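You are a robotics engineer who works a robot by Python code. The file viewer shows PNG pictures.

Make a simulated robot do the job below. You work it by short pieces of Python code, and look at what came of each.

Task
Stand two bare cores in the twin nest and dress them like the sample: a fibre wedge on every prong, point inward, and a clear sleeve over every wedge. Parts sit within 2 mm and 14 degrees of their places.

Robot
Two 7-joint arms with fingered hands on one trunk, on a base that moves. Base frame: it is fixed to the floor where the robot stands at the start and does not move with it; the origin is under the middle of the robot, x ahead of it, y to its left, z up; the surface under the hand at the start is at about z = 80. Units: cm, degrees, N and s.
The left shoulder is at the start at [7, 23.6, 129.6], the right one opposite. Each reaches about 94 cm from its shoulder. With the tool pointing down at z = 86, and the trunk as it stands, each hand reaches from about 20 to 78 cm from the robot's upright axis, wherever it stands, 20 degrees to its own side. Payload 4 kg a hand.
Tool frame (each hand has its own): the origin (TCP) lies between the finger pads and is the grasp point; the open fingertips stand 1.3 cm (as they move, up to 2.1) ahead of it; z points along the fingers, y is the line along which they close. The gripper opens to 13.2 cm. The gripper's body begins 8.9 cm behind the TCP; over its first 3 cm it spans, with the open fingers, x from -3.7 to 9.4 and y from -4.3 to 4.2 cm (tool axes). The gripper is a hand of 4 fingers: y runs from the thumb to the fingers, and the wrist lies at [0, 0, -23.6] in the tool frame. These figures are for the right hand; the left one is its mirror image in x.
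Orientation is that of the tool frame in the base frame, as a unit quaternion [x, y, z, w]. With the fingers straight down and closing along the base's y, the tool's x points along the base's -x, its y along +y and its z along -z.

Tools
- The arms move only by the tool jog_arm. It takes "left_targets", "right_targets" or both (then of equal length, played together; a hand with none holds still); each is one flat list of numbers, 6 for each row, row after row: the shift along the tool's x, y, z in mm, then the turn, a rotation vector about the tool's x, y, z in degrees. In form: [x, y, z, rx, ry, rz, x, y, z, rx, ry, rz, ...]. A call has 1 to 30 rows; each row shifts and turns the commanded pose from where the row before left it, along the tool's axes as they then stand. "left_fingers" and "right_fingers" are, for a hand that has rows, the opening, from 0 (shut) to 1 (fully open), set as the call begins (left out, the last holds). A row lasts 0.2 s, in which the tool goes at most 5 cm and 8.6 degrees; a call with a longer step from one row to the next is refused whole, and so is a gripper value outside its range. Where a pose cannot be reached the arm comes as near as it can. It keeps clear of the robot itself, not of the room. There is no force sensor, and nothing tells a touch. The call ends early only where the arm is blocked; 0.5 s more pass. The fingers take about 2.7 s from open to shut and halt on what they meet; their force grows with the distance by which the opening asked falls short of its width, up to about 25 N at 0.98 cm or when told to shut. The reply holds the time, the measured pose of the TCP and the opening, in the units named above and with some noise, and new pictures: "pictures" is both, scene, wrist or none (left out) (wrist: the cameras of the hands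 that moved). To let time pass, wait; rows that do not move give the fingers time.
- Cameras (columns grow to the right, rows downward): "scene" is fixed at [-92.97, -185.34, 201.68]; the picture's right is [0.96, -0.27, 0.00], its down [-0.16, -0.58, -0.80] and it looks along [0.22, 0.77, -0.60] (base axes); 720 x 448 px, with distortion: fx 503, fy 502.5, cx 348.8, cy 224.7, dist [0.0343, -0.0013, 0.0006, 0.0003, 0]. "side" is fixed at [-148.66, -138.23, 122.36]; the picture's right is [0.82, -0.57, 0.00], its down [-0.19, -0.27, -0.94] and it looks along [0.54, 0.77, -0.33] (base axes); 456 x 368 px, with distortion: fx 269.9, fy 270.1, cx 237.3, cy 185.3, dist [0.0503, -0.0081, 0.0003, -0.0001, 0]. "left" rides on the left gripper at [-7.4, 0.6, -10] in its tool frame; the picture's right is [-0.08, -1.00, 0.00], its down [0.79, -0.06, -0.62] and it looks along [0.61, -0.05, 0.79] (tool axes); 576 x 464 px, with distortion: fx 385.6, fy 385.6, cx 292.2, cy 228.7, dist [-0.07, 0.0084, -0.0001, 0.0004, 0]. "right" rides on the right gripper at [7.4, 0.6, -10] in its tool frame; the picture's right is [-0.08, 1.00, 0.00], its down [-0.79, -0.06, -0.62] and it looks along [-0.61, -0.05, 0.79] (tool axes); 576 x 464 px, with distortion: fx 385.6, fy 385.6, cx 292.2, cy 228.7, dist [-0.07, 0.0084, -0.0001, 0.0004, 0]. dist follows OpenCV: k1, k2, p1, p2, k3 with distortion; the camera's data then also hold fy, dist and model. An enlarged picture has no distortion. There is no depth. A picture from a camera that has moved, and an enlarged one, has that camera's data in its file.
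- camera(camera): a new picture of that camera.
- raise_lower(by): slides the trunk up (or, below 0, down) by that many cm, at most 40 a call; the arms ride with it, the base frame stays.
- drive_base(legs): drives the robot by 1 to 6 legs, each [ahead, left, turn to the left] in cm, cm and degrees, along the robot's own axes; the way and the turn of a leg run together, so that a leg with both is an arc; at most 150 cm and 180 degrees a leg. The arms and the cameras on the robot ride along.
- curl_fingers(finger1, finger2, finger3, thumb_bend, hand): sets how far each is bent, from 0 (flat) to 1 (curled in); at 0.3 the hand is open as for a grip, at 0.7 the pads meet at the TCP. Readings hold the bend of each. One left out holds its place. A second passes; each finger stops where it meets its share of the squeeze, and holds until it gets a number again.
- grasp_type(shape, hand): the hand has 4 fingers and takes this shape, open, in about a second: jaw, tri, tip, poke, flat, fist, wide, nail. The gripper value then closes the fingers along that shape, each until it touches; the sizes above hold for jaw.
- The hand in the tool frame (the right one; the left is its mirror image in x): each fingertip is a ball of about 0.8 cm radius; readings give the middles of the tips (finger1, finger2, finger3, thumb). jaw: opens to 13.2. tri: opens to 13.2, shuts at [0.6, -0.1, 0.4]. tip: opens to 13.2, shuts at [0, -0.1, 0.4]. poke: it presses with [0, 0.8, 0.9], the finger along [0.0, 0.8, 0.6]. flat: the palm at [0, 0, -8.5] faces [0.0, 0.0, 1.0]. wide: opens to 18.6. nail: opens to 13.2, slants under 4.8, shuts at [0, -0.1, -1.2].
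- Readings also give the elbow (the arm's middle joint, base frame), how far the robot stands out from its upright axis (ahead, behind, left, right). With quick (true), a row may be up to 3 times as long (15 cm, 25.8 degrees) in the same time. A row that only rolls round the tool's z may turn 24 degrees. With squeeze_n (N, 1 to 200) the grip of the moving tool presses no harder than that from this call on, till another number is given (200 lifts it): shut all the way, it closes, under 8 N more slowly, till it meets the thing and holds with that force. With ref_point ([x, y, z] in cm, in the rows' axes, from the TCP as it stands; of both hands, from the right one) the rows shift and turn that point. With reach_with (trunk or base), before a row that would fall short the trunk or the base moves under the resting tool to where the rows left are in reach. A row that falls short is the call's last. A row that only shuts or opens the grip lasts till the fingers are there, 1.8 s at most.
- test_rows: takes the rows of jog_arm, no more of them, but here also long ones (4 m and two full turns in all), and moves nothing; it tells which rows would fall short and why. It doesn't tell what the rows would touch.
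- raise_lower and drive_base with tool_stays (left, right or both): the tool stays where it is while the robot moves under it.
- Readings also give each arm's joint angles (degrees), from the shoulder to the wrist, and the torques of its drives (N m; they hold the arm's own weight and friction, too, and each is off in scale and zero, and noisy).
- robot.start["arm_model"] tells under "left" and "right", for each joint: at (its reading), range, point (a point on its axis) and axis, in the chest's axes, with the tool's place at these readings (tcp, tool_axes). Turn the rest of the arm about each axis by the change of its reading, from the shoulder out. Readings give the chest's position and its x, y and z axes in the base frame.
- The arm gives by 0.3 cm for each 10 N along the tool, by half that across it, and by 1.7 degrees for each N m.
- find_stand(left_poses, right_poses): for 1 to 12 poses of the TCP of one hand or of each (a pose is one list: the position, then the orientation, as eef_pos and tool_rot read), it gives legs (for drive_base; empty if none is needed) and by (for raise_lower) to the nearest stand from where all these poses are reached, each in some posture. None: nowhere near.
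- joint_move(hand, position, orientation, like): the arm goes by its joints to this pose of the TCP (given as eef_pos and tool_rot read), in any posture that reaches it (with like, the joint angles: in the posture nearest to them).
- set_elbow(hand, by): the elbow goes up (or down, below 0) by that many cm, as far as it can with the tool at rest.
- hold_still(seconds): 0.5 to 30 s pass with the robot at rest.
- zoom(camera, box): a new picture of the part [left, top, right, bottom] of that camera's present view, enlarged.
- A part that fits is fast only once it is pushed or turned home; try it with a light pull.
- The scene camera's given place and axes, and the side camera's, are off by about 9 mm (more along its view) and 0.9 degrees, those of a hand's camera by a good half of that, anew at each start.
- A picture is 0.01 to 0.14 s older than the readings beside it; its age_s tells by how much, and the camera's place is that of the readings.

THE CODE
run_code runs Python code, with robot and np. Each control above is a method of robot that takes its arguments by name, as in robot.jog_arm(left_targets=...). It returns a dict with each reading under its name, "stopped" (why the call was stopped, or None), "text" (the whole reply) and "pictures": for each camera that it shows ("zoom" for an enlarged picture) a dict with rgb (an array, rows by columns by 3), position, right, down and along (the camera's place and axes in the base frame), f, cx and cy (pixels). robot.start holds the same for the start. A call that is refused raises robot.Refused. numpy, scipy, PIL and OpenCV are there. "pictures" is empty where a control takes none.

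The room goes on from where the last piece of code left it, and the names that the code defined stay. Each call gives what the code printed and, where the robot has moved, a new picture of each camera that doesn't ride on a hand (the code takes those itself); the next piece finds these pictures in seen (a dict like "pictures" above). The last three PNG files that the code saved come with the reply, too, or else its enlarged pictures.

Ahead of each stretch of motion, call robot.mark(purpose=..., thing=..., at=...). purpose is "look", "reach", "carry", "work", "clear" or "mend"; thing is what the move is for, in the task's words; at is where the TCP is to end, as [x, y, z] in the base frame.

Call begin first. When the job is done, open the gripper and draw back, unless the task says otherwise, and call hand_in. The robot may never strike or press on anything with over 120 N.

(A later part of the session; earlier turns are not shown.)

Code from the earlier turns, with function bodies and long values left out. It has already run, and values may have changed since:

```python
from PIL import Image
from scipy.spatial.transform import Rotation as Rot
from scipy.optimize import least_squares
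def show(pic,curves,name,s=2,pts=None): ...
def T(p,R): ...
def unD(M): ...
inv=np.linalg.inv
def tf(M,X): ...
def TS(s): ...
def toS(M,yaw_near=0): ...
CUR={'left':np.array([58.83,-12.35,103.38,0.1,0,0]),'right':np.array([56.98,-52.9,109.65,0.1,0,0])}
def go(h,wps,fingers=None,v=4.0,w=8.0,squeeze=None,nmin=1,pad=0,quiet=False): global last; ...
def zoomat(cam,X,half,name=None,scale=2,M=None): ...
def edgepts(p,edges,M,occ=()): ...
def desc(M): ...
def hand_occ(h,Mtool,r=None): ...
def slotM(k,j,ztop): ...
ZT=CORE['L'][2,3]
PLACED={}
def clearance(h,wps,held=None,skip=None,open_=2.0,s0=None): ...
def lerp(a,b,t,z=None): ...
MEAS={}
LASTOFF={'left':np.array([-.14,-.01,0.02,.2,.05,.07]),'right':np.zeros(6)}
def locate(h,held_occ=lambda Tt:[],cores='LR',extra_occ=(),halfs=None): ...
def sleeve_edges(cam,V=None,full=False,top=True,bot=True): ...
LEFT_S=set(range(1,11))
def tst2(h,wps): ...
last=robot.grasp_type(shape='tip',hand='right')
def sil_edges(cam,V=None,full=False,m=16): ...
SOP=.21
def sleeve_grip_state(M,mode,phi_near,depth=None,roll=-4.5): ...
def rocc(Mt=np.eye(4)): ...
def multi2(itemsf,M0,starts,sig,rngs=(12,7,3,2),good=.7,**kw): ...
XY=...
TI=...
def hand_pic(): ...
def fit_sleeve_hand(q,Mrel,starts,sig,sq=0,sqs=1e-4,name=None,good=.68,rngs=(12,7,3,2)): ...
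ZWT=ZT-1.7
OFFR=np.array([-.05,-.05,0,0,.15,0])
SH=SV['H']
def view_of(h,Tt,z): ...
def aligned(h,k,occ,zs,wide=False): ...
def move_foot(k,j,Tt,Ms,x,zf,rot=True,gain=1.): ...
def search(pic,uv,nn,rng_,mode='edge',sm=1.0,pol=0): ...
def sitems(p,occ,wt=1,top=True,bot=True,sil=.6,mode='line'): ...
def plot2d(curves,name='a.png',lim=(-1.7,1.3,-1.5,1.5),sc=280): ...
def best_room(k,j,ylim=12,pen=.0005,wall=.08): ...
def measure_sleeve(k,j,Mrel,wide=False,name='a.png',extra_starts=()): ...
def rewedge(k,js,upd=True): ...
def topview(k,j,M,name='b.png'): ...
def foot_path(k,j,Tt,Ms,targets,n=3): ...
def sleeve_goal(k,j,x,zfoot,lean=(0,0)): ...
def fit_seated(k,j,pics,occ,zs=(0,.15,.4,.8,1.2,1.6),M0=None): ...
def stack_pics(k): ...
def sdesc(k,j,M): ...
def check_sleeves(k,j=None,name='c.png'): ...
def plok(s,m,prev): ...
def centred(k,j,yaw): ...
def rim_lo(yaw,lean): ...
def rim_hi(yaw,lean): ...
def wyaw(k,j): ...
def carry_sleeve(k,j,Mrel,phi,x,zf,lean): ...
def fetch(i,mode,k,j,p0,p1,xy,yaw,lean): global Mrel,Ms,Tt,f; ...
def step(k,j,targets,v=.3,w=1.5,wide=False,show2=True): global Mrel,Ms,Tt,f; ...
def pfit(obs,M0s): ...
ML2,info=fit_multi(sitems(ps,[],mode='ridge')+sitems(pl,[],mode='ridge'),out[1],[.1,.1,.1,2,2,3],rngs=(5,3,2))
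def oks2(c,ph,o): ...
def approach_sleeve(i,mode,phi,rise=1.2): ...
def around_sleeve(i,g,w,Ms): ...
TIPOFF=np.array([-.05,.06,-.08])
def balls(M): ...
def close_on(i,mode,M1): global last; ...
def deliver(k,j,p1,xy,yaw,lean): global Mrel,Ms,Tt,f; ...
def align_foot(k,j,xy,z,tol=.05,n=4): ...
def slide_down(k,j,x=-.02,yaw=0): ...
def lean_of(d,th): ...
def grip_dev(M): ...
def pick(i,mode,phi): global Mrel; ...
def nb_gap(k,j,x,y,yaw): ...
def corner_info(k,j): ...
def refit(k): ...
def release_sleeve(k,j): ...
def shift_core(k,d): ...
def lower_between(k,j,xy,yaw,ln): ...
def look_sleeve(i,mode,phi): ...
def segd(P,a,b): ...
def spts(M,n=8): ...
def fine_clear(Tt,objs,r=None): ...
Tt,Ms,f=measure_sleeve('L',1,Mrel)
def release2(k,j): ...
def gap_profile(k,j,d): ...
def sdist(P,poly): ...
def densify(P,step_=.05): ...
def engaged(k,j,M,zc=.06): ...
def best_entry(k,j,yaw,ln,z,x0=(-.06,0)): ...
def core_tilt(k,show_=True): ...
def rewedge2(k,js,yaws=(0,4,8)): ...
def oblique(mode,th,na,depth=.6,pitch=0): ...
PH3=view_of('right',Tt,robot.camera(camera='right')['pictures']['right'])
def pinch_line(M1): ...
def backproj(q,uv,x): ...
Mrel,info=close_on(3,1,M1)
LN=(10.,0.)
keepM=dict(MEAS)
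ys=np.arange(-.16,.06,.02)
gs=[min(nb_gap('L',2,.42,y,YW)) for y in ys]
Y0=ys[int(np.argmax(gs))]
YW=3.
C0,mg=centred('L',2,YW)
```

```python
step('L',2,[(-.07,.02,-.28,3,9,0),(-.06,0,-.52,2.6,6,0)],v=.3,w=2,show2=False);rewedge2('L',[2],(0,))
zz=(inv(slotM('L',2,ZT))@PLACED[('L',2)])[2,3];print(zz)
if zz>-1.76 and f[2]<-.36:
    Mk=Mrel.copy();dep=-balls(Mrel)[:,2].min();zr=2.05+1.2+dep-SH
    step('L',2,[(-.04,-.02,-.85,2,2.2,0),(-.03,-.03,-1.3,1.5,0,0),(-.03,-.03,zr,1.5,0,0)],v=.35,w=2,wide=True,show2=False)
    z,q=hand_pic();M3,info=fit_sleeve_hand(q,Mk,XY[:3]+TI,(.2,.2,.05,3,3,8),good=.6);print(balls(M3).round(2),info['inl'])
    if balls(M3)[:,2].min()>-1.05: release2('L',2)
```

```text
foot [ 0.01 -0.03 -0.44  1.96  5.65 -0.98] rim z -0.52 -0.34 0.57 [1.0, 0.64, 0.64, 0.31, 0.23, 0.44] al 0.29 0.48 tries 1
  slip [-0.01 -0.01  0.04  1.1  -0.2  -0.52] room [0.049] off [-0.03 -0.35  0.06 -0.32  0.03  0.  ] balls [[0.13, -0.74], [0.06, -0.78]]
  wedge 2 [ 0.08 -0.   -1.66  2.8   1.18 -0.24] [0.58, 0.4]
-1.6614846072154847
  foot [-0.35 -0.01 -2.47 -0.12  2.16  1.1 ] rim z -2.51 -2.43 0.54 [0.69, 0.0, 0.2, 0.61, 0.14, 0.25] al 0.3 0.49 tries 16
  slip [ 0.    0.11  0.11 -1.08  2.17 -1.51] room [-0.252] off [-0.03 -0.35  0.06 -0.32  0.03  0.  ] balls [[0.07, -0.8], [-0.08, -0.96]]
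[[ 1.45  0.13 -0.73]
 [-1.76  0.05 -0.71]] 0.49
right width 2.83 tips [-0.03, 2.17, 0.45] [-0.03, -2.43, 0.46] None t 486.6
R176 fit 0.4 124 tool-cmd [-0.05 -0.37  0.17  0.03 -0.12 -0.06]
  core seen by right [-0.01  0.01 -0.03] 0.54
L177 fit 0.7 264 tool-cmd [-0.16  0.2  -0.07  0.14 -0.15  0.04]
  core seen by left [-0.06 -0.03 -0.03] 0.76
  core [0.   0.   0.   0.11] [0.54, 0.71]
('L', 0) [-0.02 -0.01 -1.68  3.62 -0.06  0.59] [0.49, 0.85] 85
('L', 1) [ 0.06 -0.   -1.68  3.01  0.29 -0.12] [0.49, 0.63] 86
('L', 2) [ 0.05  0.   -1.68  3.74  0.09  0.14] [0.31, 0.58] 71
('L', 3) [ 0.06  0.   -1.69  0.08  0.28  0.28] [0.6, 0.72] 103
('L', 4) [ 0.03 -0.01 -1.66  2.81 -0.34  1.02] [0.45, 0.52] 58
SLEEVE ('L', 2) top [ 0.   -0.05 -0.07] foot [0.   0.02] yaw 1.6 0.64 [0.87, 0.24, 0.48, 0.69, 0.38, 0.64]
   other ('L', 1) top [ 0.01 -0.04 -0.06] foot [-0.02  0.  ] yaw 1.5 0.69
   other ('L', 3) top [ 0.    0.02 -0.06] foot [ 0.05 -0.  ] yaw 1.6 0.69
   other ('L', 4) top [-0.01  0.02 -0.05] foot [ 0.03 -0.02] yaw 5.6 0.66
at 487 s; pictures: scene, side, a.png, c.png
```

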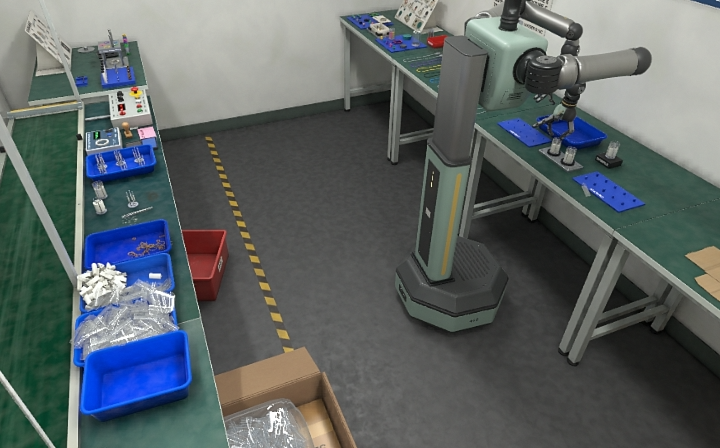

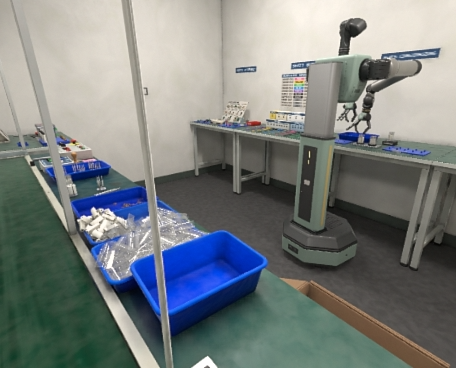

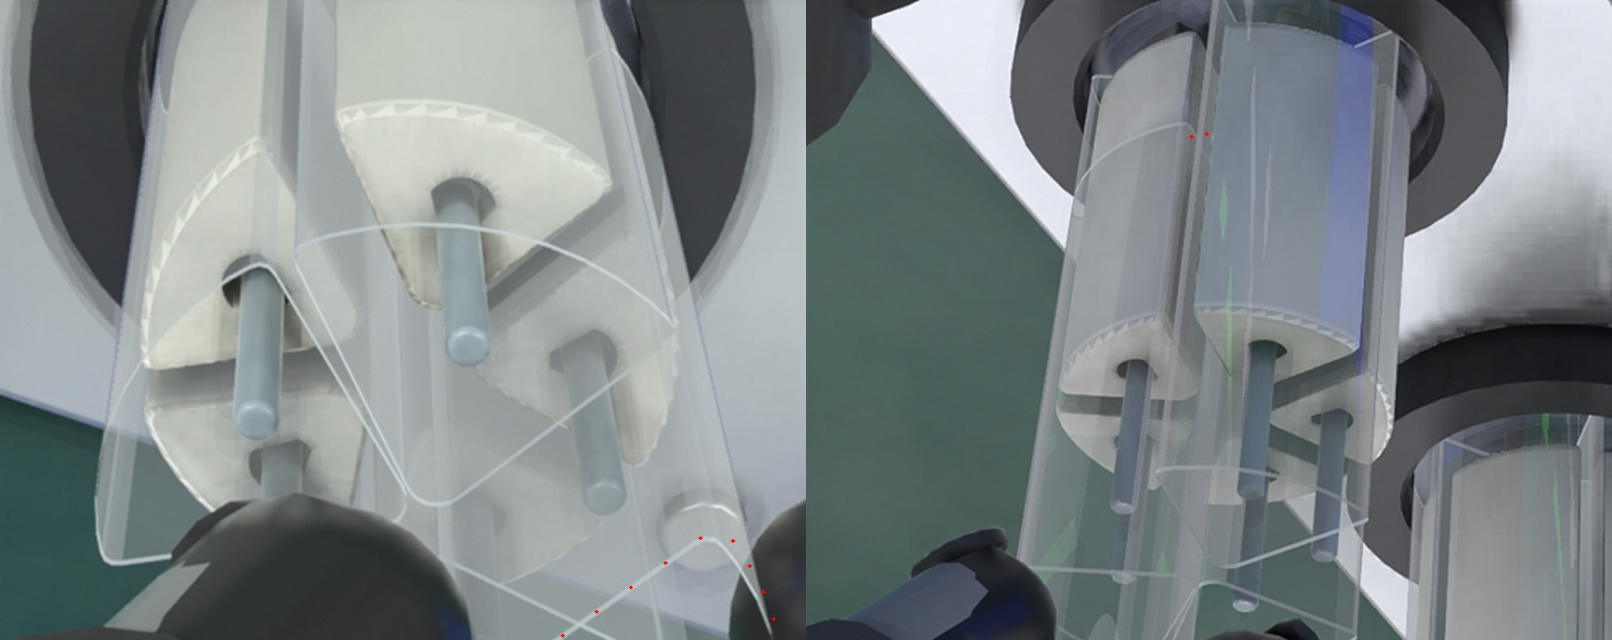

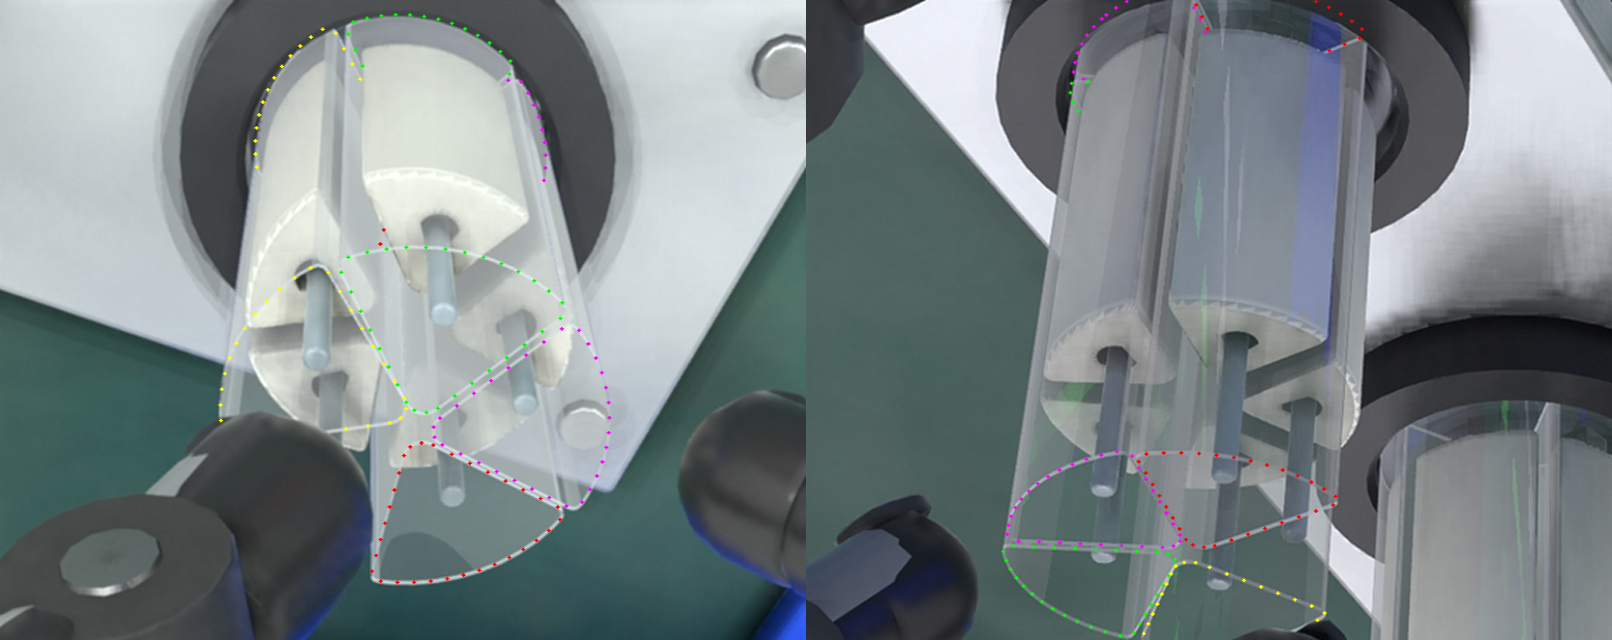

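```python
LEFT_S.discard(4)
n,Th=locate('left',cores='',extra_occ=hand_occ('right',TS(CUR['right']+LASTOFF['right'])));pl2=view_of('left',Th,zoomat('left',tf(ML2,[0,0,-3]),40))
Image.fromarray(np.hstack([show(pl2,[edgepts(pl2,sleeve_edges,ML2,[])[::2]],None,1.4)[:640],show(PH3,[edgepts(PH3,sleeve_edges,ML2,[])[::3]],None,1.4)[:640]])).save('a.png')
BALL={'f':np.array([0,1.38,.52])+TIPOFF,'t':np.array([0,-1.58,.35])+TIPOFF}
def lying_pinch(M,th,u,p,depth=.7):
    """finger on the arc at angle th (toward +y), thumb on the -y flat; p = angle between the tool's z and the sleeve's axis"""
    C1=np.array([-1.15,0])+2.7*np.array([np.cos(np.radians(th)),np.sin(np.radians(th))]);n2=np.array([-.588,-.809]);uu=np.array([np.cos(np.radians(u)),np.sin(np.radians(u))])
    L=(n2@C1-(.652+.68))/(n2@uu);C2=C1-L*uu;mid=np.r_[(C1+C2)/2,-depth]
    y=np.r_[uu,0];ax=np.array([0,0,-1.]);dn=np.cross(y,ax);dn*=np.sign(-(M[:3,:3]@dn)[2]);z=ax*np.cos(np.radians(p))+dn*np.sin(np.radians(p));R1=np.c_[np.cross(y,z),y,z]
    d=BALL['f']-BALL['t'];R1=R1@Rot.from_euler('x',-np.arctan2(d[2],d[1])).as_matrix();G=np.eye(4);G[:3,:3]=R1;G[:3,3]=mid-R1@((BALL['f']+BALL['t'])/2)
    return G,tf(M,np.r_[C1,-depth]),tf(M,np.r_[C2,-depth])
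for th,u in((17,35.5),(19,36.5),(20,38)):
    G,c1,c2=lying_pinch(ML2,th,u,64);print(th,u,'arc ball',c1.round(2),'flat ball',c2.round(2),'devs',u-th,54-u,toS(ML2@G,-110).round(1))
```

```text
L178 fit 0.73 278 tool-cmd [-0.15  0.2  -0.06  0.14 -0.15  0.04]
17 35.5 arc ball [ 52.12 -45.33  82.1 ] flat ball [ 49.41 -44.3   81.48] devs 18.5 18.5 [  50.8  -44.6   82.1 -112.3  -15.3  -20.1]
19 36.5 arc ball [ 52.17 -45.34  82.02] flat ball [ 49.41 -44.3   81.45] devs 17.5 17.5 [  50.8  -44.6   82.  -112.1  -14.3  -20.2]
20 38 arc ball [ 52.19 -45.35  81.97] flat ball [ 49.41 -44.3   81.48] devs 18 16 [  50.8  -44.7   82.  -111.6  -12.8  -20.3]
at 487 s; pictures: a.png
```

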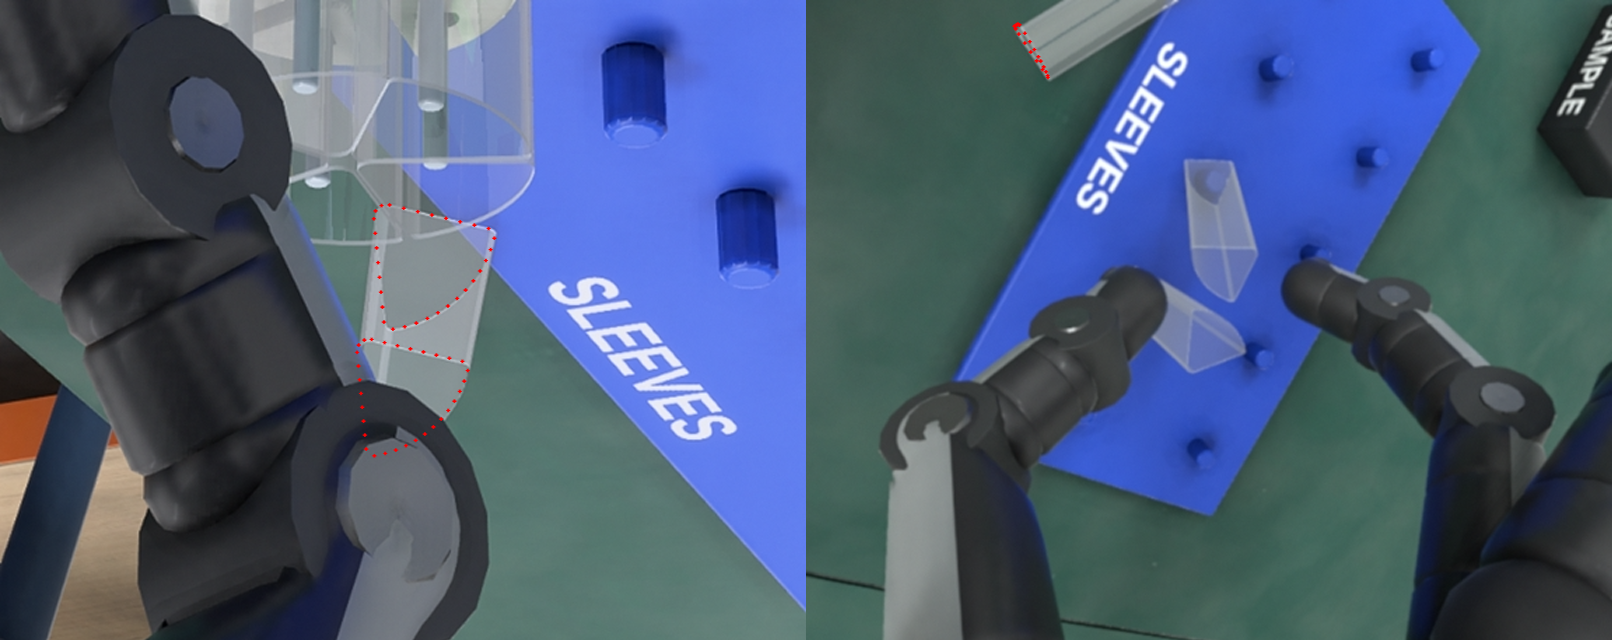

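```python
G2,c1,c2=lying_pinch(ML2,18,36,64)
def upright(M,xy,z,dyaw=0):
    za=M[:3,2];ax=np.cross(za,[0,0,1]);ang=np.arccos(za[2]);R_=Rot.from_euler('z',dyaw,degrees=True)*Rot.from_rotvec(ax/np.linalg.norm(ax)*ang)*Rot.from_matrix(M[:3,:3]);return T([*xy,z],R_)
PEG={1:(55.3,-39.8),2:(55.8,-44.8),3:(56.3,-49.76),4:(56.8,-54.74)}
for y0 in(-112,248):
    g=toS(ML2@G2,y0);a=CUR['right']+[0,0,3,0,0,0];hv=g+[0,0,4,0,0,0]
    print(y0,g.round(1),tst2('right',[a,hv,g])[:300])
    for dy in(-40,0,40):
        U=upright(ML2,PEG[3],87.6,dy);s=toS(U@G2,y0+dy);print('   ',dy,'sleeve yaw',desc(U)[3].round(0),s.round(1),tst2('right',[a,hv,g,g+[0,0,2,0,0,0],s+[0,0,1.5,0,0,0],s])[:200])
```

```text
-112 [  50.8  -44.6   82.1 -112.2  -14.8  -20.1] right hand would fall short: row 2, 3 (row 2: joint 5, 7 at its end (1 is at the shoulder); short by 7.9 cm and 41.0 degrees; another posture of the arm reaches the last pose; with reach_with the robot looks for a place from which the rows are in reach)
    -40 sleeve yaw -107.0 [  55.9  -50.1   87.1 -163.1   -1.8   64. ] right hand would fall short: row 2, 3, 4, 5 (row 2: joint 5, 7 at its end (1 is at the shoulder); short by 7.9 cm and 41.0 degrees; another posture of the arm reaches the last pose; with reach_with th
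    0 sleeve yaw -67.0 [  56.2  -50.2   87.1 -123.1   -1.8   64. ] right hand would fall short: row 2, 3, 4, 5 (row 2: joint 5, 7 at its end (1 is at the shoulder); short by 7.9 cm and 41.0 degrees; another posture of the arm reaches the last pose; with reach_with th
    40 sleeve yaw -27.0 [ 56.5 -50.2  87.1 -83.1  -1.8  64. ] right hand would fall short: row 2, 3, 4, 5 (row 2: joint 5, 7 at its end (1 is at the shoulder); short by 7.9 cm and 41.0 degrees; another posture of the arm reaches the last pose; with reach_with th
248 [ 50.8 -44.6  82.1 247.8 -14.8 -20.1] right hand would fall short: row 2, 3 (row 2: joint 5, 7 at its end (1 is at the shoulder); short by 7.9 cm and 41.0 degrees; another posture of the arm reaches the last pose; with reach_with the robot looks for a place from which the rows are in reach)
    -40 sleeve yaw -107.0 [ 55.9 -50.1  87.1 196.9  -1.8  64. ] right hand would fall short: row 2, 3, 4, 5 (row 2: joint 5, 7 at its end (1 is at the shoulder); short by 7.9 cm and 41.0 degrees; another posture of the arm reaches the last pose; with reach_with th
    0 sleeve yaw -67.0 [ 56.2 -50.2  87.1 236.9  -1.8  64. ] right hand would fall short: row 2, 3, 4, 5 (row 2: joint 5, 7 at its end (1 is at the shoulder); short by 7.9 cm and 41.0 degrees; another posture of the arm reaches the last pose; with reach_with th
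    40 sleeve yaw -27.0 [ 56.5 -50.2  87.1 276.9  -1.8  64. ] right hand would fall short: row 2, 3, 4, 5 (row 2: joint 5, 7 at its end (1 is at the shoulder); short by 7.9 cm and 41.0 degrees; another posture of the arm reaches the last pose; with reach_with th
at 487 s; pictures: scene, side
```

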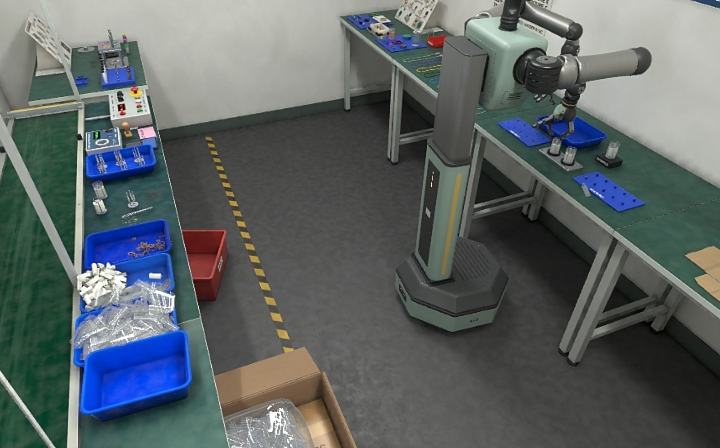

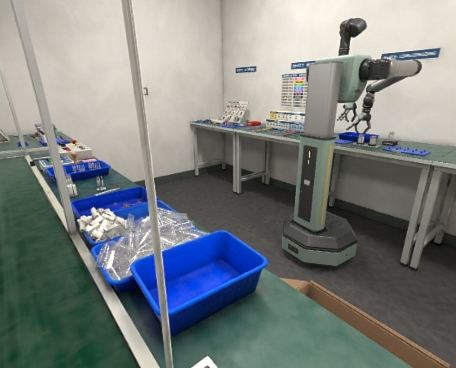

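```python
am=robot.start['arm_model']['right'];print([j['range'] for j in am['joints']] if 'joints' in am else am)
print(last['right_joint angles'])
def tpath(wps,s0=None):
    P=[CUR['right'] if s0 is None else s0]+list(wps);out=[]
    for a,b in zip(P,P[1:]):
        n=int(np.ceil(max(np.abs(b[3:]-a[3:]).max()/50,1)));out+=[a+(b-a)*i/n for i in range(1,n+1)]
    return tst2('right',out)+' (n=%d)'%len(out)
a=CUR['right']+[0,0,3,0,0,0]
for ang in(64,74,84):
    G2,c1,c2=lying_pinch(ML2,18,36,ang)
    for y0 in(-112,248):
        g=toS(ML2@G2,y0);hv=g+[0,0,4,0,0,0];print(ang,y0,g.round(1),tpath([a,hv,g])[:170])
```

```text
{'at': [-32.29, 130.25, 34.34, 118.15, -68.58, 26.31, 56.04], 'range': [[-66.0, 170.0], [-23.0, 147.0], [-147.0, 147.0], [2.0, 144.0], [-84.0, 84.0], [-115.0, 115.0], [-172.0, 172.0]], 'point': [[6.56, -16.1, 0.07], [6.56, -23.43, 0.07], [10.13, -31.38, 5.78], [21.4, -48.78, 18.88], [42.11, -31.27, 11.21], [45.04, -33.22, 4.19], [45.08, -33.22, -1.31]], 'axis': [[0.0, -1.0, 0.0009], [-0.8472, 0.0005, 0.5313], [0.3433, -0.7627, 0.5481], [-0.1431, 0.5343, 0.8331], [0.7406, -0.5006, 0.4482], [0.5589, 0.8292, 0.0026], [0.0061, -0.001, -1.0]], 'slides': [False, False, False, False, False, False, False], 'tcp': [45.19, -33.24, -19.44], 'tool_axes': [[-1.0, 0.0004, -0.0061], [0.0004, 1.0, -0.001], [0.0061, -0.001, -1.0]]}
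[94.6, 7.9, -115.7, 102.5, -60.1, 0.7, 59.2]
64 -112 [  50.8  -44.6   82.1 -112.2  -14.8  -20.1] right hand would fall short: row 4, 5 (row 4: joint 5, 7 at its end (1 is at the shoulder); short by 7.6 cm and 40.0 degrees; another posture of the arm reaches the last 
64 248 [ 50.8 -44.6  82.1 247.8 -14.8 -20.1] every row is in reach (n=7)
74 -112 [  50.8  -44.7   82.1 -111.5  -14.7  -10.2] right hand would fall short: row 4, 5 (row 4: joint 5, 7 at its end (1 is at the shoulder); short by 4.8 cm and 25.0 degrees; another posture of the arm reaches the last 
74 248 [ 50.8 -44.7  82.1 248.5 -14.7 -10.2] every row is in reach (n=7)
84 -112 [  50.7  -44.8   82.1 -110.8  -14.7   -0.3] right hand would fall short: row 4 (row 4: joint 5, 7 at its end (1 is at the shoulder); short by 0.9 cm and 6.0 degrees; another posture of the arm reaches the last pose
84 248 [ 50.7 -44.8  82.1 249.2 -14.7  -0.3] every row is in reach (n=7)
at 487 s; pictures: scene, side
```

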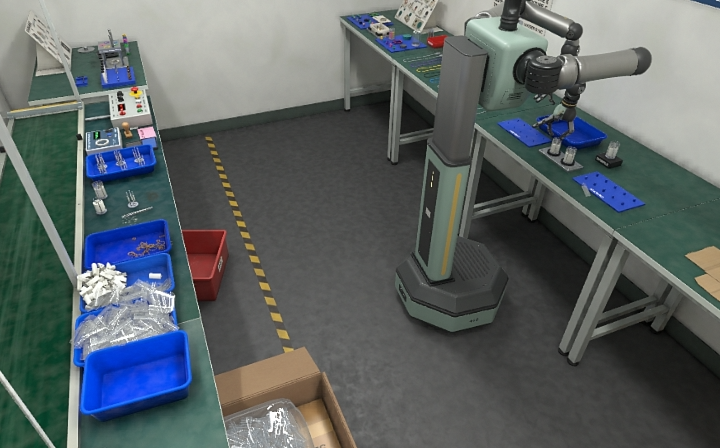

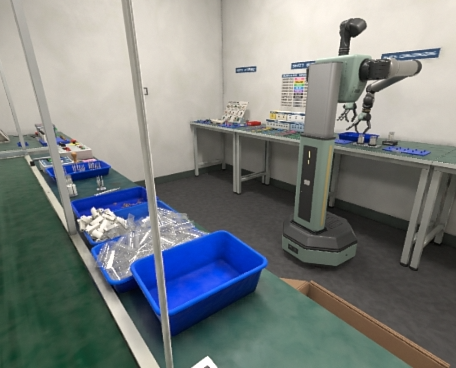

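```python
G2,c1,c2=lying_pinch(ML2,18,36,64);g=toS(ML2@G2,248);hv=g+[0,0,4,0,0,0]
for pg in(2,3):
  for dy in(-90,-60,-30,0,30):
    U=upright(ML2,PEG[pg],87.6,dy);s=toS(U@G2,237+dy);print(pg,dy,'sleeve yaw',desc(U)[3].round(0),s.round(0),tpath([a,hv,g,g+[0,0,2,0,0,0],s+[0,0,1.5,0,0,0],s])[:150])
for md,ph in((1,158),(0,338)):
    Gm=TS(sleeve_grip_state(np.eye(4),md,180*md));s1=toS(sleeve_goal('L',0,[.4,0,2],ZWT+2.8,(10,0))@Gm,ph-90);s2=toS(sleeve_goal('L',0,[0,0,2],ZWT-2.5,(0,0))@Gm,ph-90);print(md,s1.round(0),tpath([a,s1,s2])[:150])
```

```text
2 -90 sleeve yaw -157.0 [ 55. -45.  87. 147.  -2.  64.] every row is in reach (n=12)
2 -60 sleeve yaw -127.0 [ 55. -45.  87. 177.  -2.  64.] right hand would fall short: row 10, 11 (row 10: joint 3, 7 at its end (1 is at the shoulder); short by 2.2 cm and 39.0 degrees; another posture of th
2 -30 sleeve yaw -97.0 [ 55. -45.  87. 207.  -2.  64.] right hand would fall short: row 9, 10, 11 (row 9: joint 3, 7 at its end (1 is at the shoulder); short by 0.6 cm and 8.0 degrees; another posture of t
2 0 sleeve yaw -67.0 [ 56. -45.  87. 237.  -2.  64.] right hand would fall short: row 9, 10, 11 (row 9: joint 3, 7 at its end (1 is at the shoulder); short by 1.5 cm and 18.0 degrees; another posture of 
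2 30 sleeve yaw -37.0 [ 56. -45.  87. 267.  -2.  64.] right hand would fall short: row 9, 10, 11 (row 9: joint 3, 7 at its end (1 is at the shoulder); short by 2.0 cm and 26.0 degrees; another posture of 
3 -90 sleeve yaw -157.0 [ 56. -50.  87. 147.  -2.  64.] right hand would fall short: row 11 (row 11: joint 3, 7 at its end (1 is at the shoulder); short by 1.9 cm and 30.0 degrees; another posture of the ar
3 -60 sleeve yaw -127.0 [ 56. -50.  87. 177.  -2.  64.] right hand would fall short: row 10, 11 (row 10: joint 3, 7 at its end (1 is at the shoulder); short by 3.7 cm and 45.0 degrees; another posture of th
3 -30 sleeve yaw -97.0 [ 56. -50.  87. 207.  -2.  64.] right hand would fall short: row 9, 10, 11 (row 9: joint 3, 7 at its end (1 is at the shoulder); short by 1.2 cm and 12.0 degrees; another posture of 
3 0 sleeve yaw -67.0 [ 56. -50.  87. 237.  -2.  64.] right hand would fall short: row 9, 10, 11 (row 9: joint 3, 7 at its end (1 is at the shoulder); short by 2.2 cm and 21.0 degrees; another posture of 
3 30 sleeve yaw -37.0 [ 56. -50.  87. 267.  -2.  64.] right hand would fall short: row 9, 10, 11 (row 9: joint 3, 7 at its end (1 is at the shoulder); short by 2.8 cm and 27.0 degrees; another posture of 
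1 [ 57. -19.  95.  69. -15.  -0.] every row is in reach (n=3)
0 [ 57. -19.  96. 249.   6.   0.] every row is in reach (n=7)
at 487 s; pictures: scene, side
```

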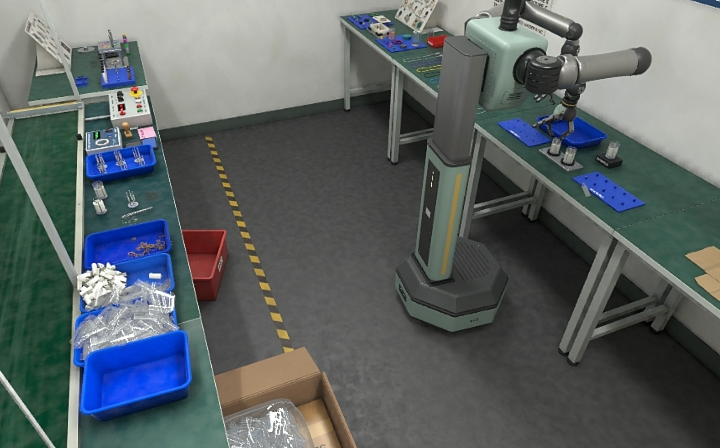

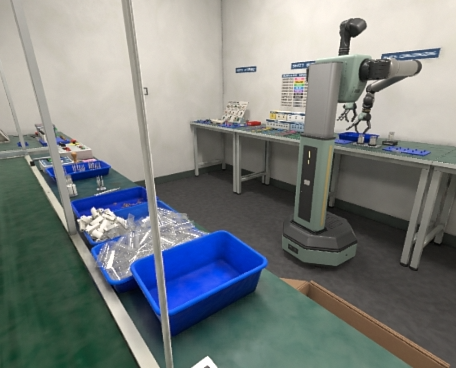

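```python
print([k_ for k_ in last if 'chest' in k_],[last[k_] for k_ in last if 'chest' in k_],last.get('right_elbow'))
AT=np.array(am['at']);RG=np.array(am['range']);PT=np.array(am['point']);AX=np.array(am['axis']);AX/=np.linalg.norm(AX,axis=1)[:,None]
T0a=np.eye(4);T0a[:3,:3]=Rot.from_matrix(np.array(am['tool_axes']).T).as_matrix();T0a[:3,3]=am['tcp']
def FKc(q):
    M=np.eye(4)
    for i in range(7):
        R_=Rot.from_rotvec(AX[i]*np.radians(q[i]-AT[i])).as_matrix();J=np.eye(4);J[:3,:3]=R_;J[:3,3]=PT[i]-R_@PT[i];M=M@J
        if i==2: el=tf(M,PT[3])
    return M@T0a,el
q0=np.array(last['right_joint angles']);Mc,el=FKc(q0);CH=TS(CUR['right'])@inv(Mc);print(CH.round(2),tf(CH,el))
```

```text
['chest position', 'chest axes'] [[11.65, -19.49, 132.42], [[1.0, 0.0019, -0.004], [-0.0019, 1.0, -0.001], [0.004, 0.001, 1.0]]] [52.99, -45.12, 133.82]
[[  1.    -0.     0.01  11.99]
 [  0.     1.     0.   -19.35]
 [ -0.01  -0.     1.   132.28]
 [  0.     0.     0.     1.  ]] [ 53.446 -44.599 133.615]
at 487 s; pictures: none, as the robot has not moved
```

```python
def IK(M,q,wl=1.):
    Mt=inv(CH)@M;qs=q.copy()
    def r(x):
        F,_=FKc(x);e=inv(Mt)@F;lim=np.maximum(0,np.maximum(x-(RG[:,1]-25),(RG[:,0]+25)-x))
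        return np.r_[e[:3,3]*20,np.degrees(Rot.from_matrix(e[:3,:3]).as_rotvec())*10,(x-qs)*.02,lim*.05*wl]
    so=least_squares(r,q);return so.x
def follow(wps,q=None,s0=None):
    q=q0.copy() if q is None else q;s=CUR['right'] if s0 is None else s0;out=[]
    for w in wps:
        n=int(np.ceil(max(np.abs(w[3:]-s[3:]).max()/20,np.linalg.norm(w[:3]-s[:3])/8,1)));mm=99
        for i in range(1,n+1):
            q=IK(TS(s+(w-s)*i/n),q);mm=min(mm,np.minimum(RG[:,1]-q,q-RG[:,0]).min())
        out.append((q.round(0),round(mm)));s=w
    return out
for ang in(64,54):
    G2,c1,c2=lying_pinch(ML2,18,36,ang);g=toS(ML2@G2,248);o=follow([a,g+[0,0,4,0,0,0],g]);print(ang,'pick',o[-1],tf(CH,FKc(o[-1][0])[1]).round(0))
    for dy in(-90,-120,-150):
        U=upright(ML2,PEG[2],87.6,dy);s=toS(U@G2,237+dy);o2=follow([s],o[-1][0],g);print('   ',dy,s.round(0),o2,tf(CH,FKc(o2[-1][0])[1]).round(0))
```

```text
64 pick (array([  90.,   19., -137.,  113.,  -71.,  -22., -151.]), 10) [ 52. -52. 130.]
    -90 [ 55. -45.  87. 147.  -2.  64.] [(array([  59.,   40., -121.,  119.,  -13., -112., -122.]), 3)] [ 42. -63. 116.]
    -120 [ 55. -44.  87. 117.  -2.  64.] [(array([  81.,  -15., -151.,   93.,  -98.,  -12.,    5.]), -14)] [ 51. -32. 124.]
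    -150 [ 56. -44.  87.  87.  -2.  64.] [(array([  78.,  -14., -147.,   65., -100.,    8.,   -7.]), -16)] [ 51. -33. 123.]
54 pick (array([  90.,    7., -141.,  105.,  -75.,  -11., -148.]), 6) [ 53. -45. 130.]
    -90 [ 55. -45.  87. 147.  -2.  54.] [(array([  85.,   -8., -154.,  117.,  -97.,  -42.,    7.]), -13)] [ 52. -36. 126.]
    -120 [ 55. -45.  87. 117.  -2.  54.] [(array([  89.,   -9., -147.,  102.,  -90.,  -14.,    2.]), -6)] [ 53. -36. 129.]
    -150 [ 56. -44.  87.  87.  -2.  54.] [(array([  87.,   -9., -145.,   80.,  -90.,   10.,   -1.]), -6)] [ 52. -35. 128.]
at 487 s; pictures: none, as the robot has not moved
```

```python
FLIP=T([0,0,-SH],Rot.from_euler('x',180,degrees=True))   # the same sleeve, seen from its other end
def lying_pinch2(M,th,u,ang,mode,depth=.7):
    sg=1 if M[2,1]<0 else -1     # which flat lies down
    cs=lambda d:np.array([np.cos(np.radians(d)),sg*np.sin(np.radians(d))])
    C1=np.array([-1.15,0])+2.7*cs(th);n2=cs(-126);uu=cs(u);L=(n2@C1-(.652+.68))/(n2@uu);C2=C1-L*uu;mid=np.r_[(C1+C2)/2,-depth]
    y=np.r_[uu,0]*(1 if mode==0 else -1);ax=np.array([0,0,-1.]);dn=np.cross(y,ax);dn*=np.sign(-(M[:3,:3]@dn)[2]);z=ax*np.cos(np.radians(ang))+dn*np.sin(np.radians(ang));R1=np.c_[np.cross(y,z),y,z]
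    d=BALL['f']-BALL['t'];R1=R1@Rot.from_euler('x',-np.arctan2(d[2],d[1])).as_matrix();G=np.eye(4);G[:3,:3]=R1;G[:3,3]=mid-R1@((BALL['f']+BALL['t'])/2)
    return G,tf(M,np.r_[C1,-depth]),tf(M,np.r_[C2,-depth])
MB=ML2@FLIP
SPARE=np.array([[x,y,z] for x in(-2.3,2.3) for y,z in((10.2,-1.2),(8.9,-.2))])
for nm,M,th,u,ang,md,y0 in(('B0',MB,19,40,60,0,-110),('B0',MB,17,38,60,0,-110),('B0',MB,17,38,66,0,-110),('B0+',MB,17,38,60,0,250),('A1',ML2,18,42,60,1,70),('B1',MB,22,45,76,1,70)):
    G,c1,c2=lying_pinch2(M,th,u,ang,md);g=toS(M@G,y0);o=follow([a,g+[0,0,4,0,0,0],g])
    print(nm,ang,g.round(0),'arc',c1.round(2),'flat',c2.round(2),'devs',u-th,54-u,o[-1]);print('     spare',tf(M@G,SPARE).round(1).tolist(),tpath([a,g+[0,0,4,0,0,0],g])[:110])
```

```text
B0 60 [  49.  -50.   82. -109.  -11.   36.] arc [ 50.46 -50.16  81.52] flat [ 47.71 -49.14  81.13] devs 21 14 (array([  67.,   84., -123.,  116.,   -7.,   -1.,  124.]), 24)
     spare [[57.4, -56.0, 83.1], [56.6, -55.0, 82.0], [58.4, -52.4, 85.7], [57.5, -51.4, 84.7]] every row is in reach (n=5)
B0 60 [  49.  -50.   82. -109.  -13.   35.] arc [ 50.41 -50.15  81.6 ] flat [ 47.71 -49.14  81.12] devs 21 16 (array([  66.,   84., -123.,  116.,   -5.,   -2.,  122.]), 24)
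     spare [[57.3, -56.0, 83.4], [56.5, -55.0, 82.4], [58.2, -52.3, 86.1], [57.4, -51.4, 85.0]] every row is in reach (n=5)
B0 66 [  49.  -50.   82. -109.  -13.   29.] arc [ 50.41 -50.15  81.6 ] flat [ 47.71 -49.14  81.12] devs 21 16 (array([  69.,   83., -123.,  119.,  -10.,  -11.,  124.]), 24)
     spare [[57.2, -55.9, 83.8], [56.4, -55.1, 82.6], [58.3, -52.1, 86.0], [57.5, -51.2, 84.9]] every row is in reach (n=5)
B0+ 60 [ 49. -50.  82. 251. -13.  35.] arc [ 50.41 -50.15  81.6 ] flat [ 47.71 -49.14  81.12] devs 21 16 (array([  70.,   84., -127.,  116.,   -4.,   -2., -238.]), -66)
     spare [[57.3, -56.0, 83.4], [56.5, -55.0, 82.4], [58.2, -52.3, 86.1], [57.4, -51.4, 85.0]] right hand would fall short: row 6, 7 (row 6: joint 3, 7 at its end (1 is at the shoulder); short by 6.6 cm an
A1 60 [ 51. -45.  82.  68.   3.  24.] arc [ 52.15 -45.34  82.06] flat [ 49.43 -44.34  81.78] devs 24 12 (array([  91.,   20., -134.,  105.,  -71.,   -6.,   16.]), 13)
     spare [[42.2, -38.6, 82.0], [43.3, -39.5, 81.1], [40.6, -42.5, 83.9], [41.7, -43.3, 83.0]] every row is in reach (n=3)
B1 76 [ 49. -50.  82.  71.  -1. -20.] arc [ 50.52 -50.17  81.39] flat [ 47.72 -49.16  81.26] devs 23 9 (array([  80.,   74., -123.,  115.,  -36.,   -7.,  -40.]), 24)
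     spare [[40.0, -44.9, 83.7], [41.3, -45.0, 82.7], [38.6, -49.0, 82.1], [39.9, -49.1, 81.2]] every row is in reach (n=3)
at 487 s; pictures: scene, side
```

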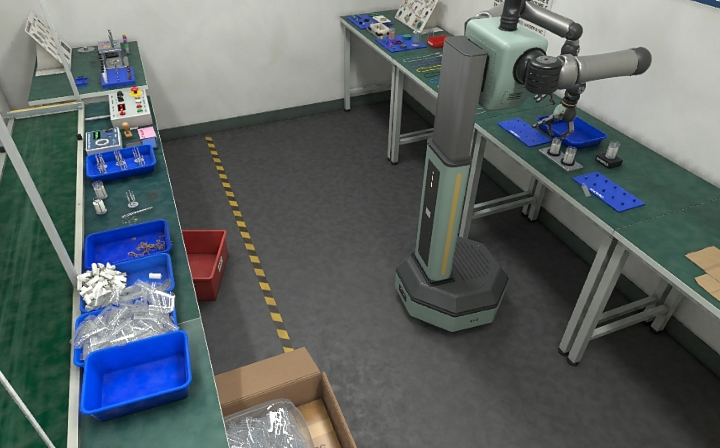

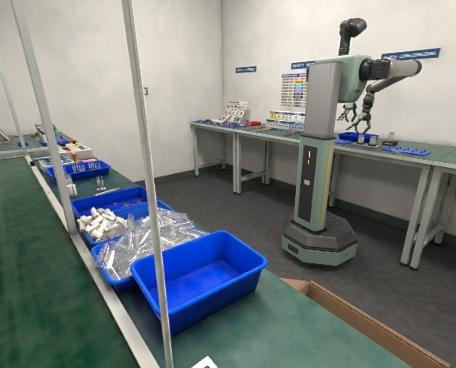

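```python
for ang in(76,80,84,88):
  for sk in(0,6):
    G,c1,c2=lying_pinch2(ML2,18,36,ang,0);g=toS(ML2@G,-110);g[3]+=sk;G=inv(ML2)@TS(g);o=follow([a,g+[0,0,4,0,0,0],g])
    U=upright(ML2,PEG[3],87.6,10);s=toS(U@G,-110);o2=follow([s],o[-1][0],g)
    print(ang,sk,g.round(0),o[-1],'->',s.round(0),o2[0]);print('     ',tpath([a,g+[0,0,4,0,0,0],g,g+[0,0,2,0,0,0],s+[0,0,1.5,0,0,0],s])[:130])
```

```text
76 0 [  51.  -45.   82. -111.  -15.   -8.] (array([  80.,   40., -120.,  119.,  -72.,  -37.,  193.]), -21) -> [  56.  -50.   87. -114.   -1.   76.] (array([  41.,   72., -103.,   84.,   28.,   51.,  148.]), 12)
      right hand would fall short: row 4, 5, 6 (row 4: joint 5, 7 at its end (1 is at the shoulder); short by 4.4 cm and 23.0 degrees; a
76 6 [  51.  -45.   82. -105.  -15.   -8.] (array([  80.,   41., -120.,  120.,  -71.,  -39.,  185.]), -13) -> [  56.  -50.   87. -109.   -9.   77.] (array([  42.,   71., -107.,   82.,   35.,   50.,  146.]), 20)
      right hand would fall short: row 4, 5, 6 (row 4: joint 5, 7 at its end (1 is at the shoulder); short by 3.2 cm and 16.0 degrees; a
80 0 [  51.  -45.   82. -111.  -15.   -4.] (array([  76.,   46., -115.,  121.,  -69.,  -41.,  185.]), -13) -> [  56.  -50.   87. -114.   -1.   80.] (array([ 33.,  70., -95.,  80.,  32.,  55., 151.]), 19)
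      right hand would fall short: row 4, 5, 6 (row 4: joint 5, 7 at its end (1 is at the shoulder); short by 3.1 cm and 16.0 degrees; a
80 6 [  51.  -45.   82. -105.  -15.   -4.] (array([  76.,   48., -115.,  122.,  -67.,  -42.,  177.]), -5) -> [  56.  -50.   87. -108.   -9.   81.] (array([ 33.,  68., -97.,  77.,  38.,  55., 149.]), 20)
      right hand would fall short: row 4, 6 (row 4: joint 5, 7 at its end (1 is at the shoulder); short by 1.4 cm and 7.0 degrees; anoth
84 0 [  51.  -45.   82. -111.  -15.   -0.] (array([  69.,   53., -107.,  122.,  -66.,  -43.,  176.]), -4) -> [  56.  -50.   87. -114.   -1.   84.] (array([ 24.,  67., -83.,  76.,  32.,  60., 151.]), 20)
      right hand would fall short: row 4 (row 4: joint 5, 7 at its end (1 is at the shoulder); short by 0.9 cm and 6.0 degrees; another 
84 6 [  51.  -45.   82. -105.  -15.   -0.] (array([  69.,   55., -108.,  123.,  -62.,  -43.,  167.]), 5) -> [  56.  -50.   87. -108.   -9.   85.] (array([ 24.,  66., -84.,  74.,  36.,  61., 149.]), 21)
      every row is in reach (n=9)
88 0 [  51.  -45.   82. -110.  -15.    4.] (array([  62.,   59., -100.,  124.,  -60.,  -44.,  166.]), 6) -> [  56.  -50.   87. -114.   -0.   88.] (array([ 16.,  64., -72.,  72.,  29.,  65., 150.]), 21)
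      every row is in reach (n=9)
88 6 [  51.  -45.   82. -104.  -15.    4.] (array([  66.,   60., -105.,  124.,  -55.,  -42.,  158.]), 14) -> [  56.  -50.   87. -108.   -9.   89.] (array([ 17.,  62., -74.,  69.,  35.,  67., 149.]), 21)
      every row is in reach (n=9)
at 487 s; pictures: scene, side
```

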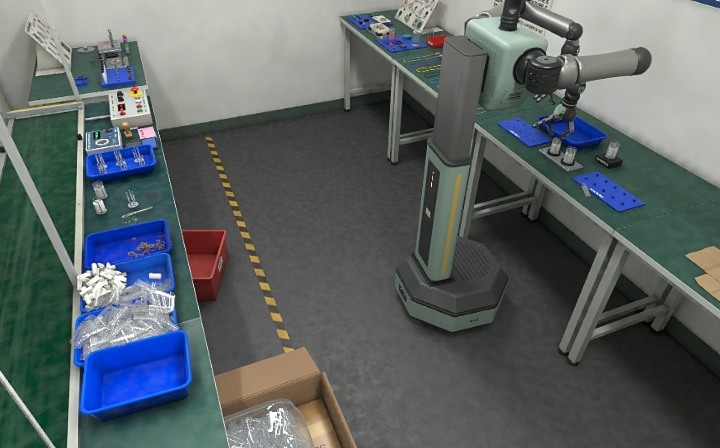

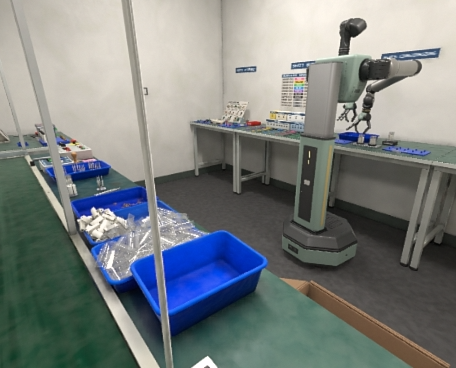

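```python
G2,c1,c2=lying_pinch2(ML2,18.5,40,70,1);g=toS(ML2@G2,70);print(g.round(1),c1.round(2),c2.round(2),tf(ML2@G2,SPARE).round(1).tolist())
o=follow([a,g+[0,0,4,0,0,0],g]);print(o)
BODY=np.array([[x,y,z] for x in(-3.7,9.4) for y in(-4.3,4.2) for z in(-8.9,-11.9)])
def standing(pg,dy,lean,zf,G,M):
    U=upright(M,PEG[pg],0,dy);Tt_=U@G;yh=Tt_[:3,1].copy();yh[2]=0;yh/=np.linalg.norm(yh);best=None
    for sg in(1,-1):
        R_=Rot.from_rotvec(yh*np.radians(lean)*sg)*Rot.from_matrix(U[:3,:3]);X=T([*PEG[pg],zf],R_)@T([0,0,SH],np.eye(3));tz=(X@G)[2,2]
        if best is None or tz<best[0]: best=tz,X
    return best[1]
for dy in(0,-20,-40):
    X=standing(3,dy,8,81.2,G2,ML2);s=toS(X@G2,60+dy);Bp=tf(X@G2,BODY);print(dy,'sleeve yaw',desc(X)[3].round(0),s.round(1),follow([s],o[-1][0],g),'body low',Bp[np.argsort(Bp[:,2])[:2]].round(1).tolist(),'spare',tf(X@G2,SPARE)[:,2].min().round(1),'regrip yaw',(desc(X)[3]+90)%360)
    print('    ',tpath([a,g+[0,0,4,0,0,0],g,g+[0,0,2,0,0,0],s+[0,0,1.5,0,0,0],s])[:130])
```

```text
[ 50.7 -44.8  82.2  68.3   4.3  14.3] [ 52.16 -45.34  82.04] [ 49.42 -44.33  81.66] [[42.1, -38.7, 82.0], [43.3, -39.5, 81.2], [40.4, -42.9, 83.2], [41.6, -43.6, 82.3]]
[(array([  99.,    8., -115.,  105.,  -60.,    4.,   62.]), 24), (array([  97.,   32., -132.,  117.,  -68.,  -13.,   15.]), 15), (array([  89.,   32., -130.,  112.,  -67.,  -17.,   11.]), 17)]
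0 sleeve yaw -67.0 [ 56.5 -49.6  87.1  65.2  -1.4 -62. ] [(array([  66.,   77., -121.,   96.,    8.,   37.,  -38.]), 23)] body low [[55.3, -62.5, 82.9], [47.6, -59.0, 83.1]] spare 85.4 regrip yaw 23.191000000000003
     every row is in reach (n=7)
-20 sleeve yaw -87.0 [ 56.5 -49.7  87.1  45.2  -1.4 -62. ] [(array([  60.,   81., -123.,  107.,   23.,   16.,  -31.]), 23)] body low [[51.0, -61.4, 82.9], [44.9, -55.5, 83.1]] spare 85.4 regrip yaw 3.1910000000000025
     every row is in reach (n=7)
-40 sleeve yaw -107.0 [ 56.5 -49.8  87.1  25.2  -1.4 -62. ] [(array([  52.,   79., -123.,  115.,   40.,   -8.,  -29.]), 23)] body low [[47.3, -58.9, 82.9], [43.6, -51.3, 83.1]] spare 85.4 regrip yaw 343.19100000000003
     every row is in reach (n=7)
at 487 s; pictures: scene, side
```

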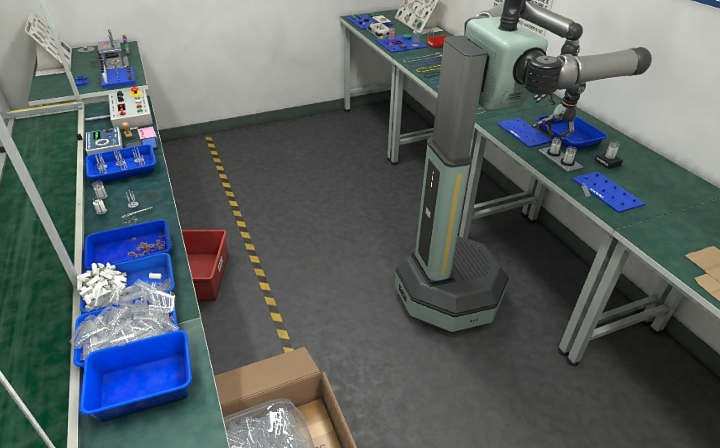

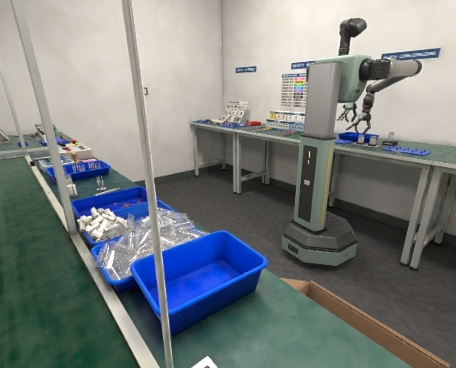

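```python
hv=g-OFFR;hv[2]+=3.
a=CUR['right'].copy();a[2]+=1.2;b=lerp(a,hv,.15,a[2]+.8);c=lerp(a,hv,.8,91.5);c[3:]=hv[3:];wps=[a,b,c,hv]
cl=clearance('right',wps[1:],s0=a,open_=2.3);t=tst2('right',wps);print(cl,t);assert cl[0]>.4 and t.startswith('every')
robot.mark(purpose='mend',thing='clear sleeve',at=[float(x) for x in g[:3]])
go('right',wps,v=[1.0,3,4,2],pad=1,fingers=SOP)
Tt=TS(CUR['right']+OFFR);p=view_of('right',Tt,zoomat('right',tf(ML2,[0,0,-2.8]),110))
M2h,info=multi2(sitems(p,rocc(Tt),mode='ridge'),ML2,XY,[.3,.3,.3,1,1,2],rngs=(16,9,4,2),good=.62);print('sleeve 2',unD(inv(ML2)@M2h).round(2),(M2h[:3,3]-ML2[:3,3]).round(2),info)
show(p,[edgepts(p,sleeve_edges,M2h,rocc(Tt))[::2],edgepts(p,sil_edges,M2h,rocc(Tt))],'a.png',1.6)
```

```text
(1.28, 'coreL', 1, [53.7, -17.1, 91.4, 34.6]) every row is in reach
right cmd [ 50.79 -44.72  85.2   68.31   4.16  14.28] read-cmd [-0.16 -0.12  0.05 -0.26 -0.01 -0.11] w 2.82 j [95.7, 30.6, -132.7, 116.1, -66.6, -12.9, 14.8] t 490.2
sleeve 2 [ 0.49 -0.76 -0.14 11.1   7.95  0.55] [-0.29 -0.13  0.85] {'inl': 0.63, 'per': [(0.74, 62), (0.79, 14), (0.34, 32)], 'sq': 0.0}
at 490 s; pictures: scene, side, a.png
```

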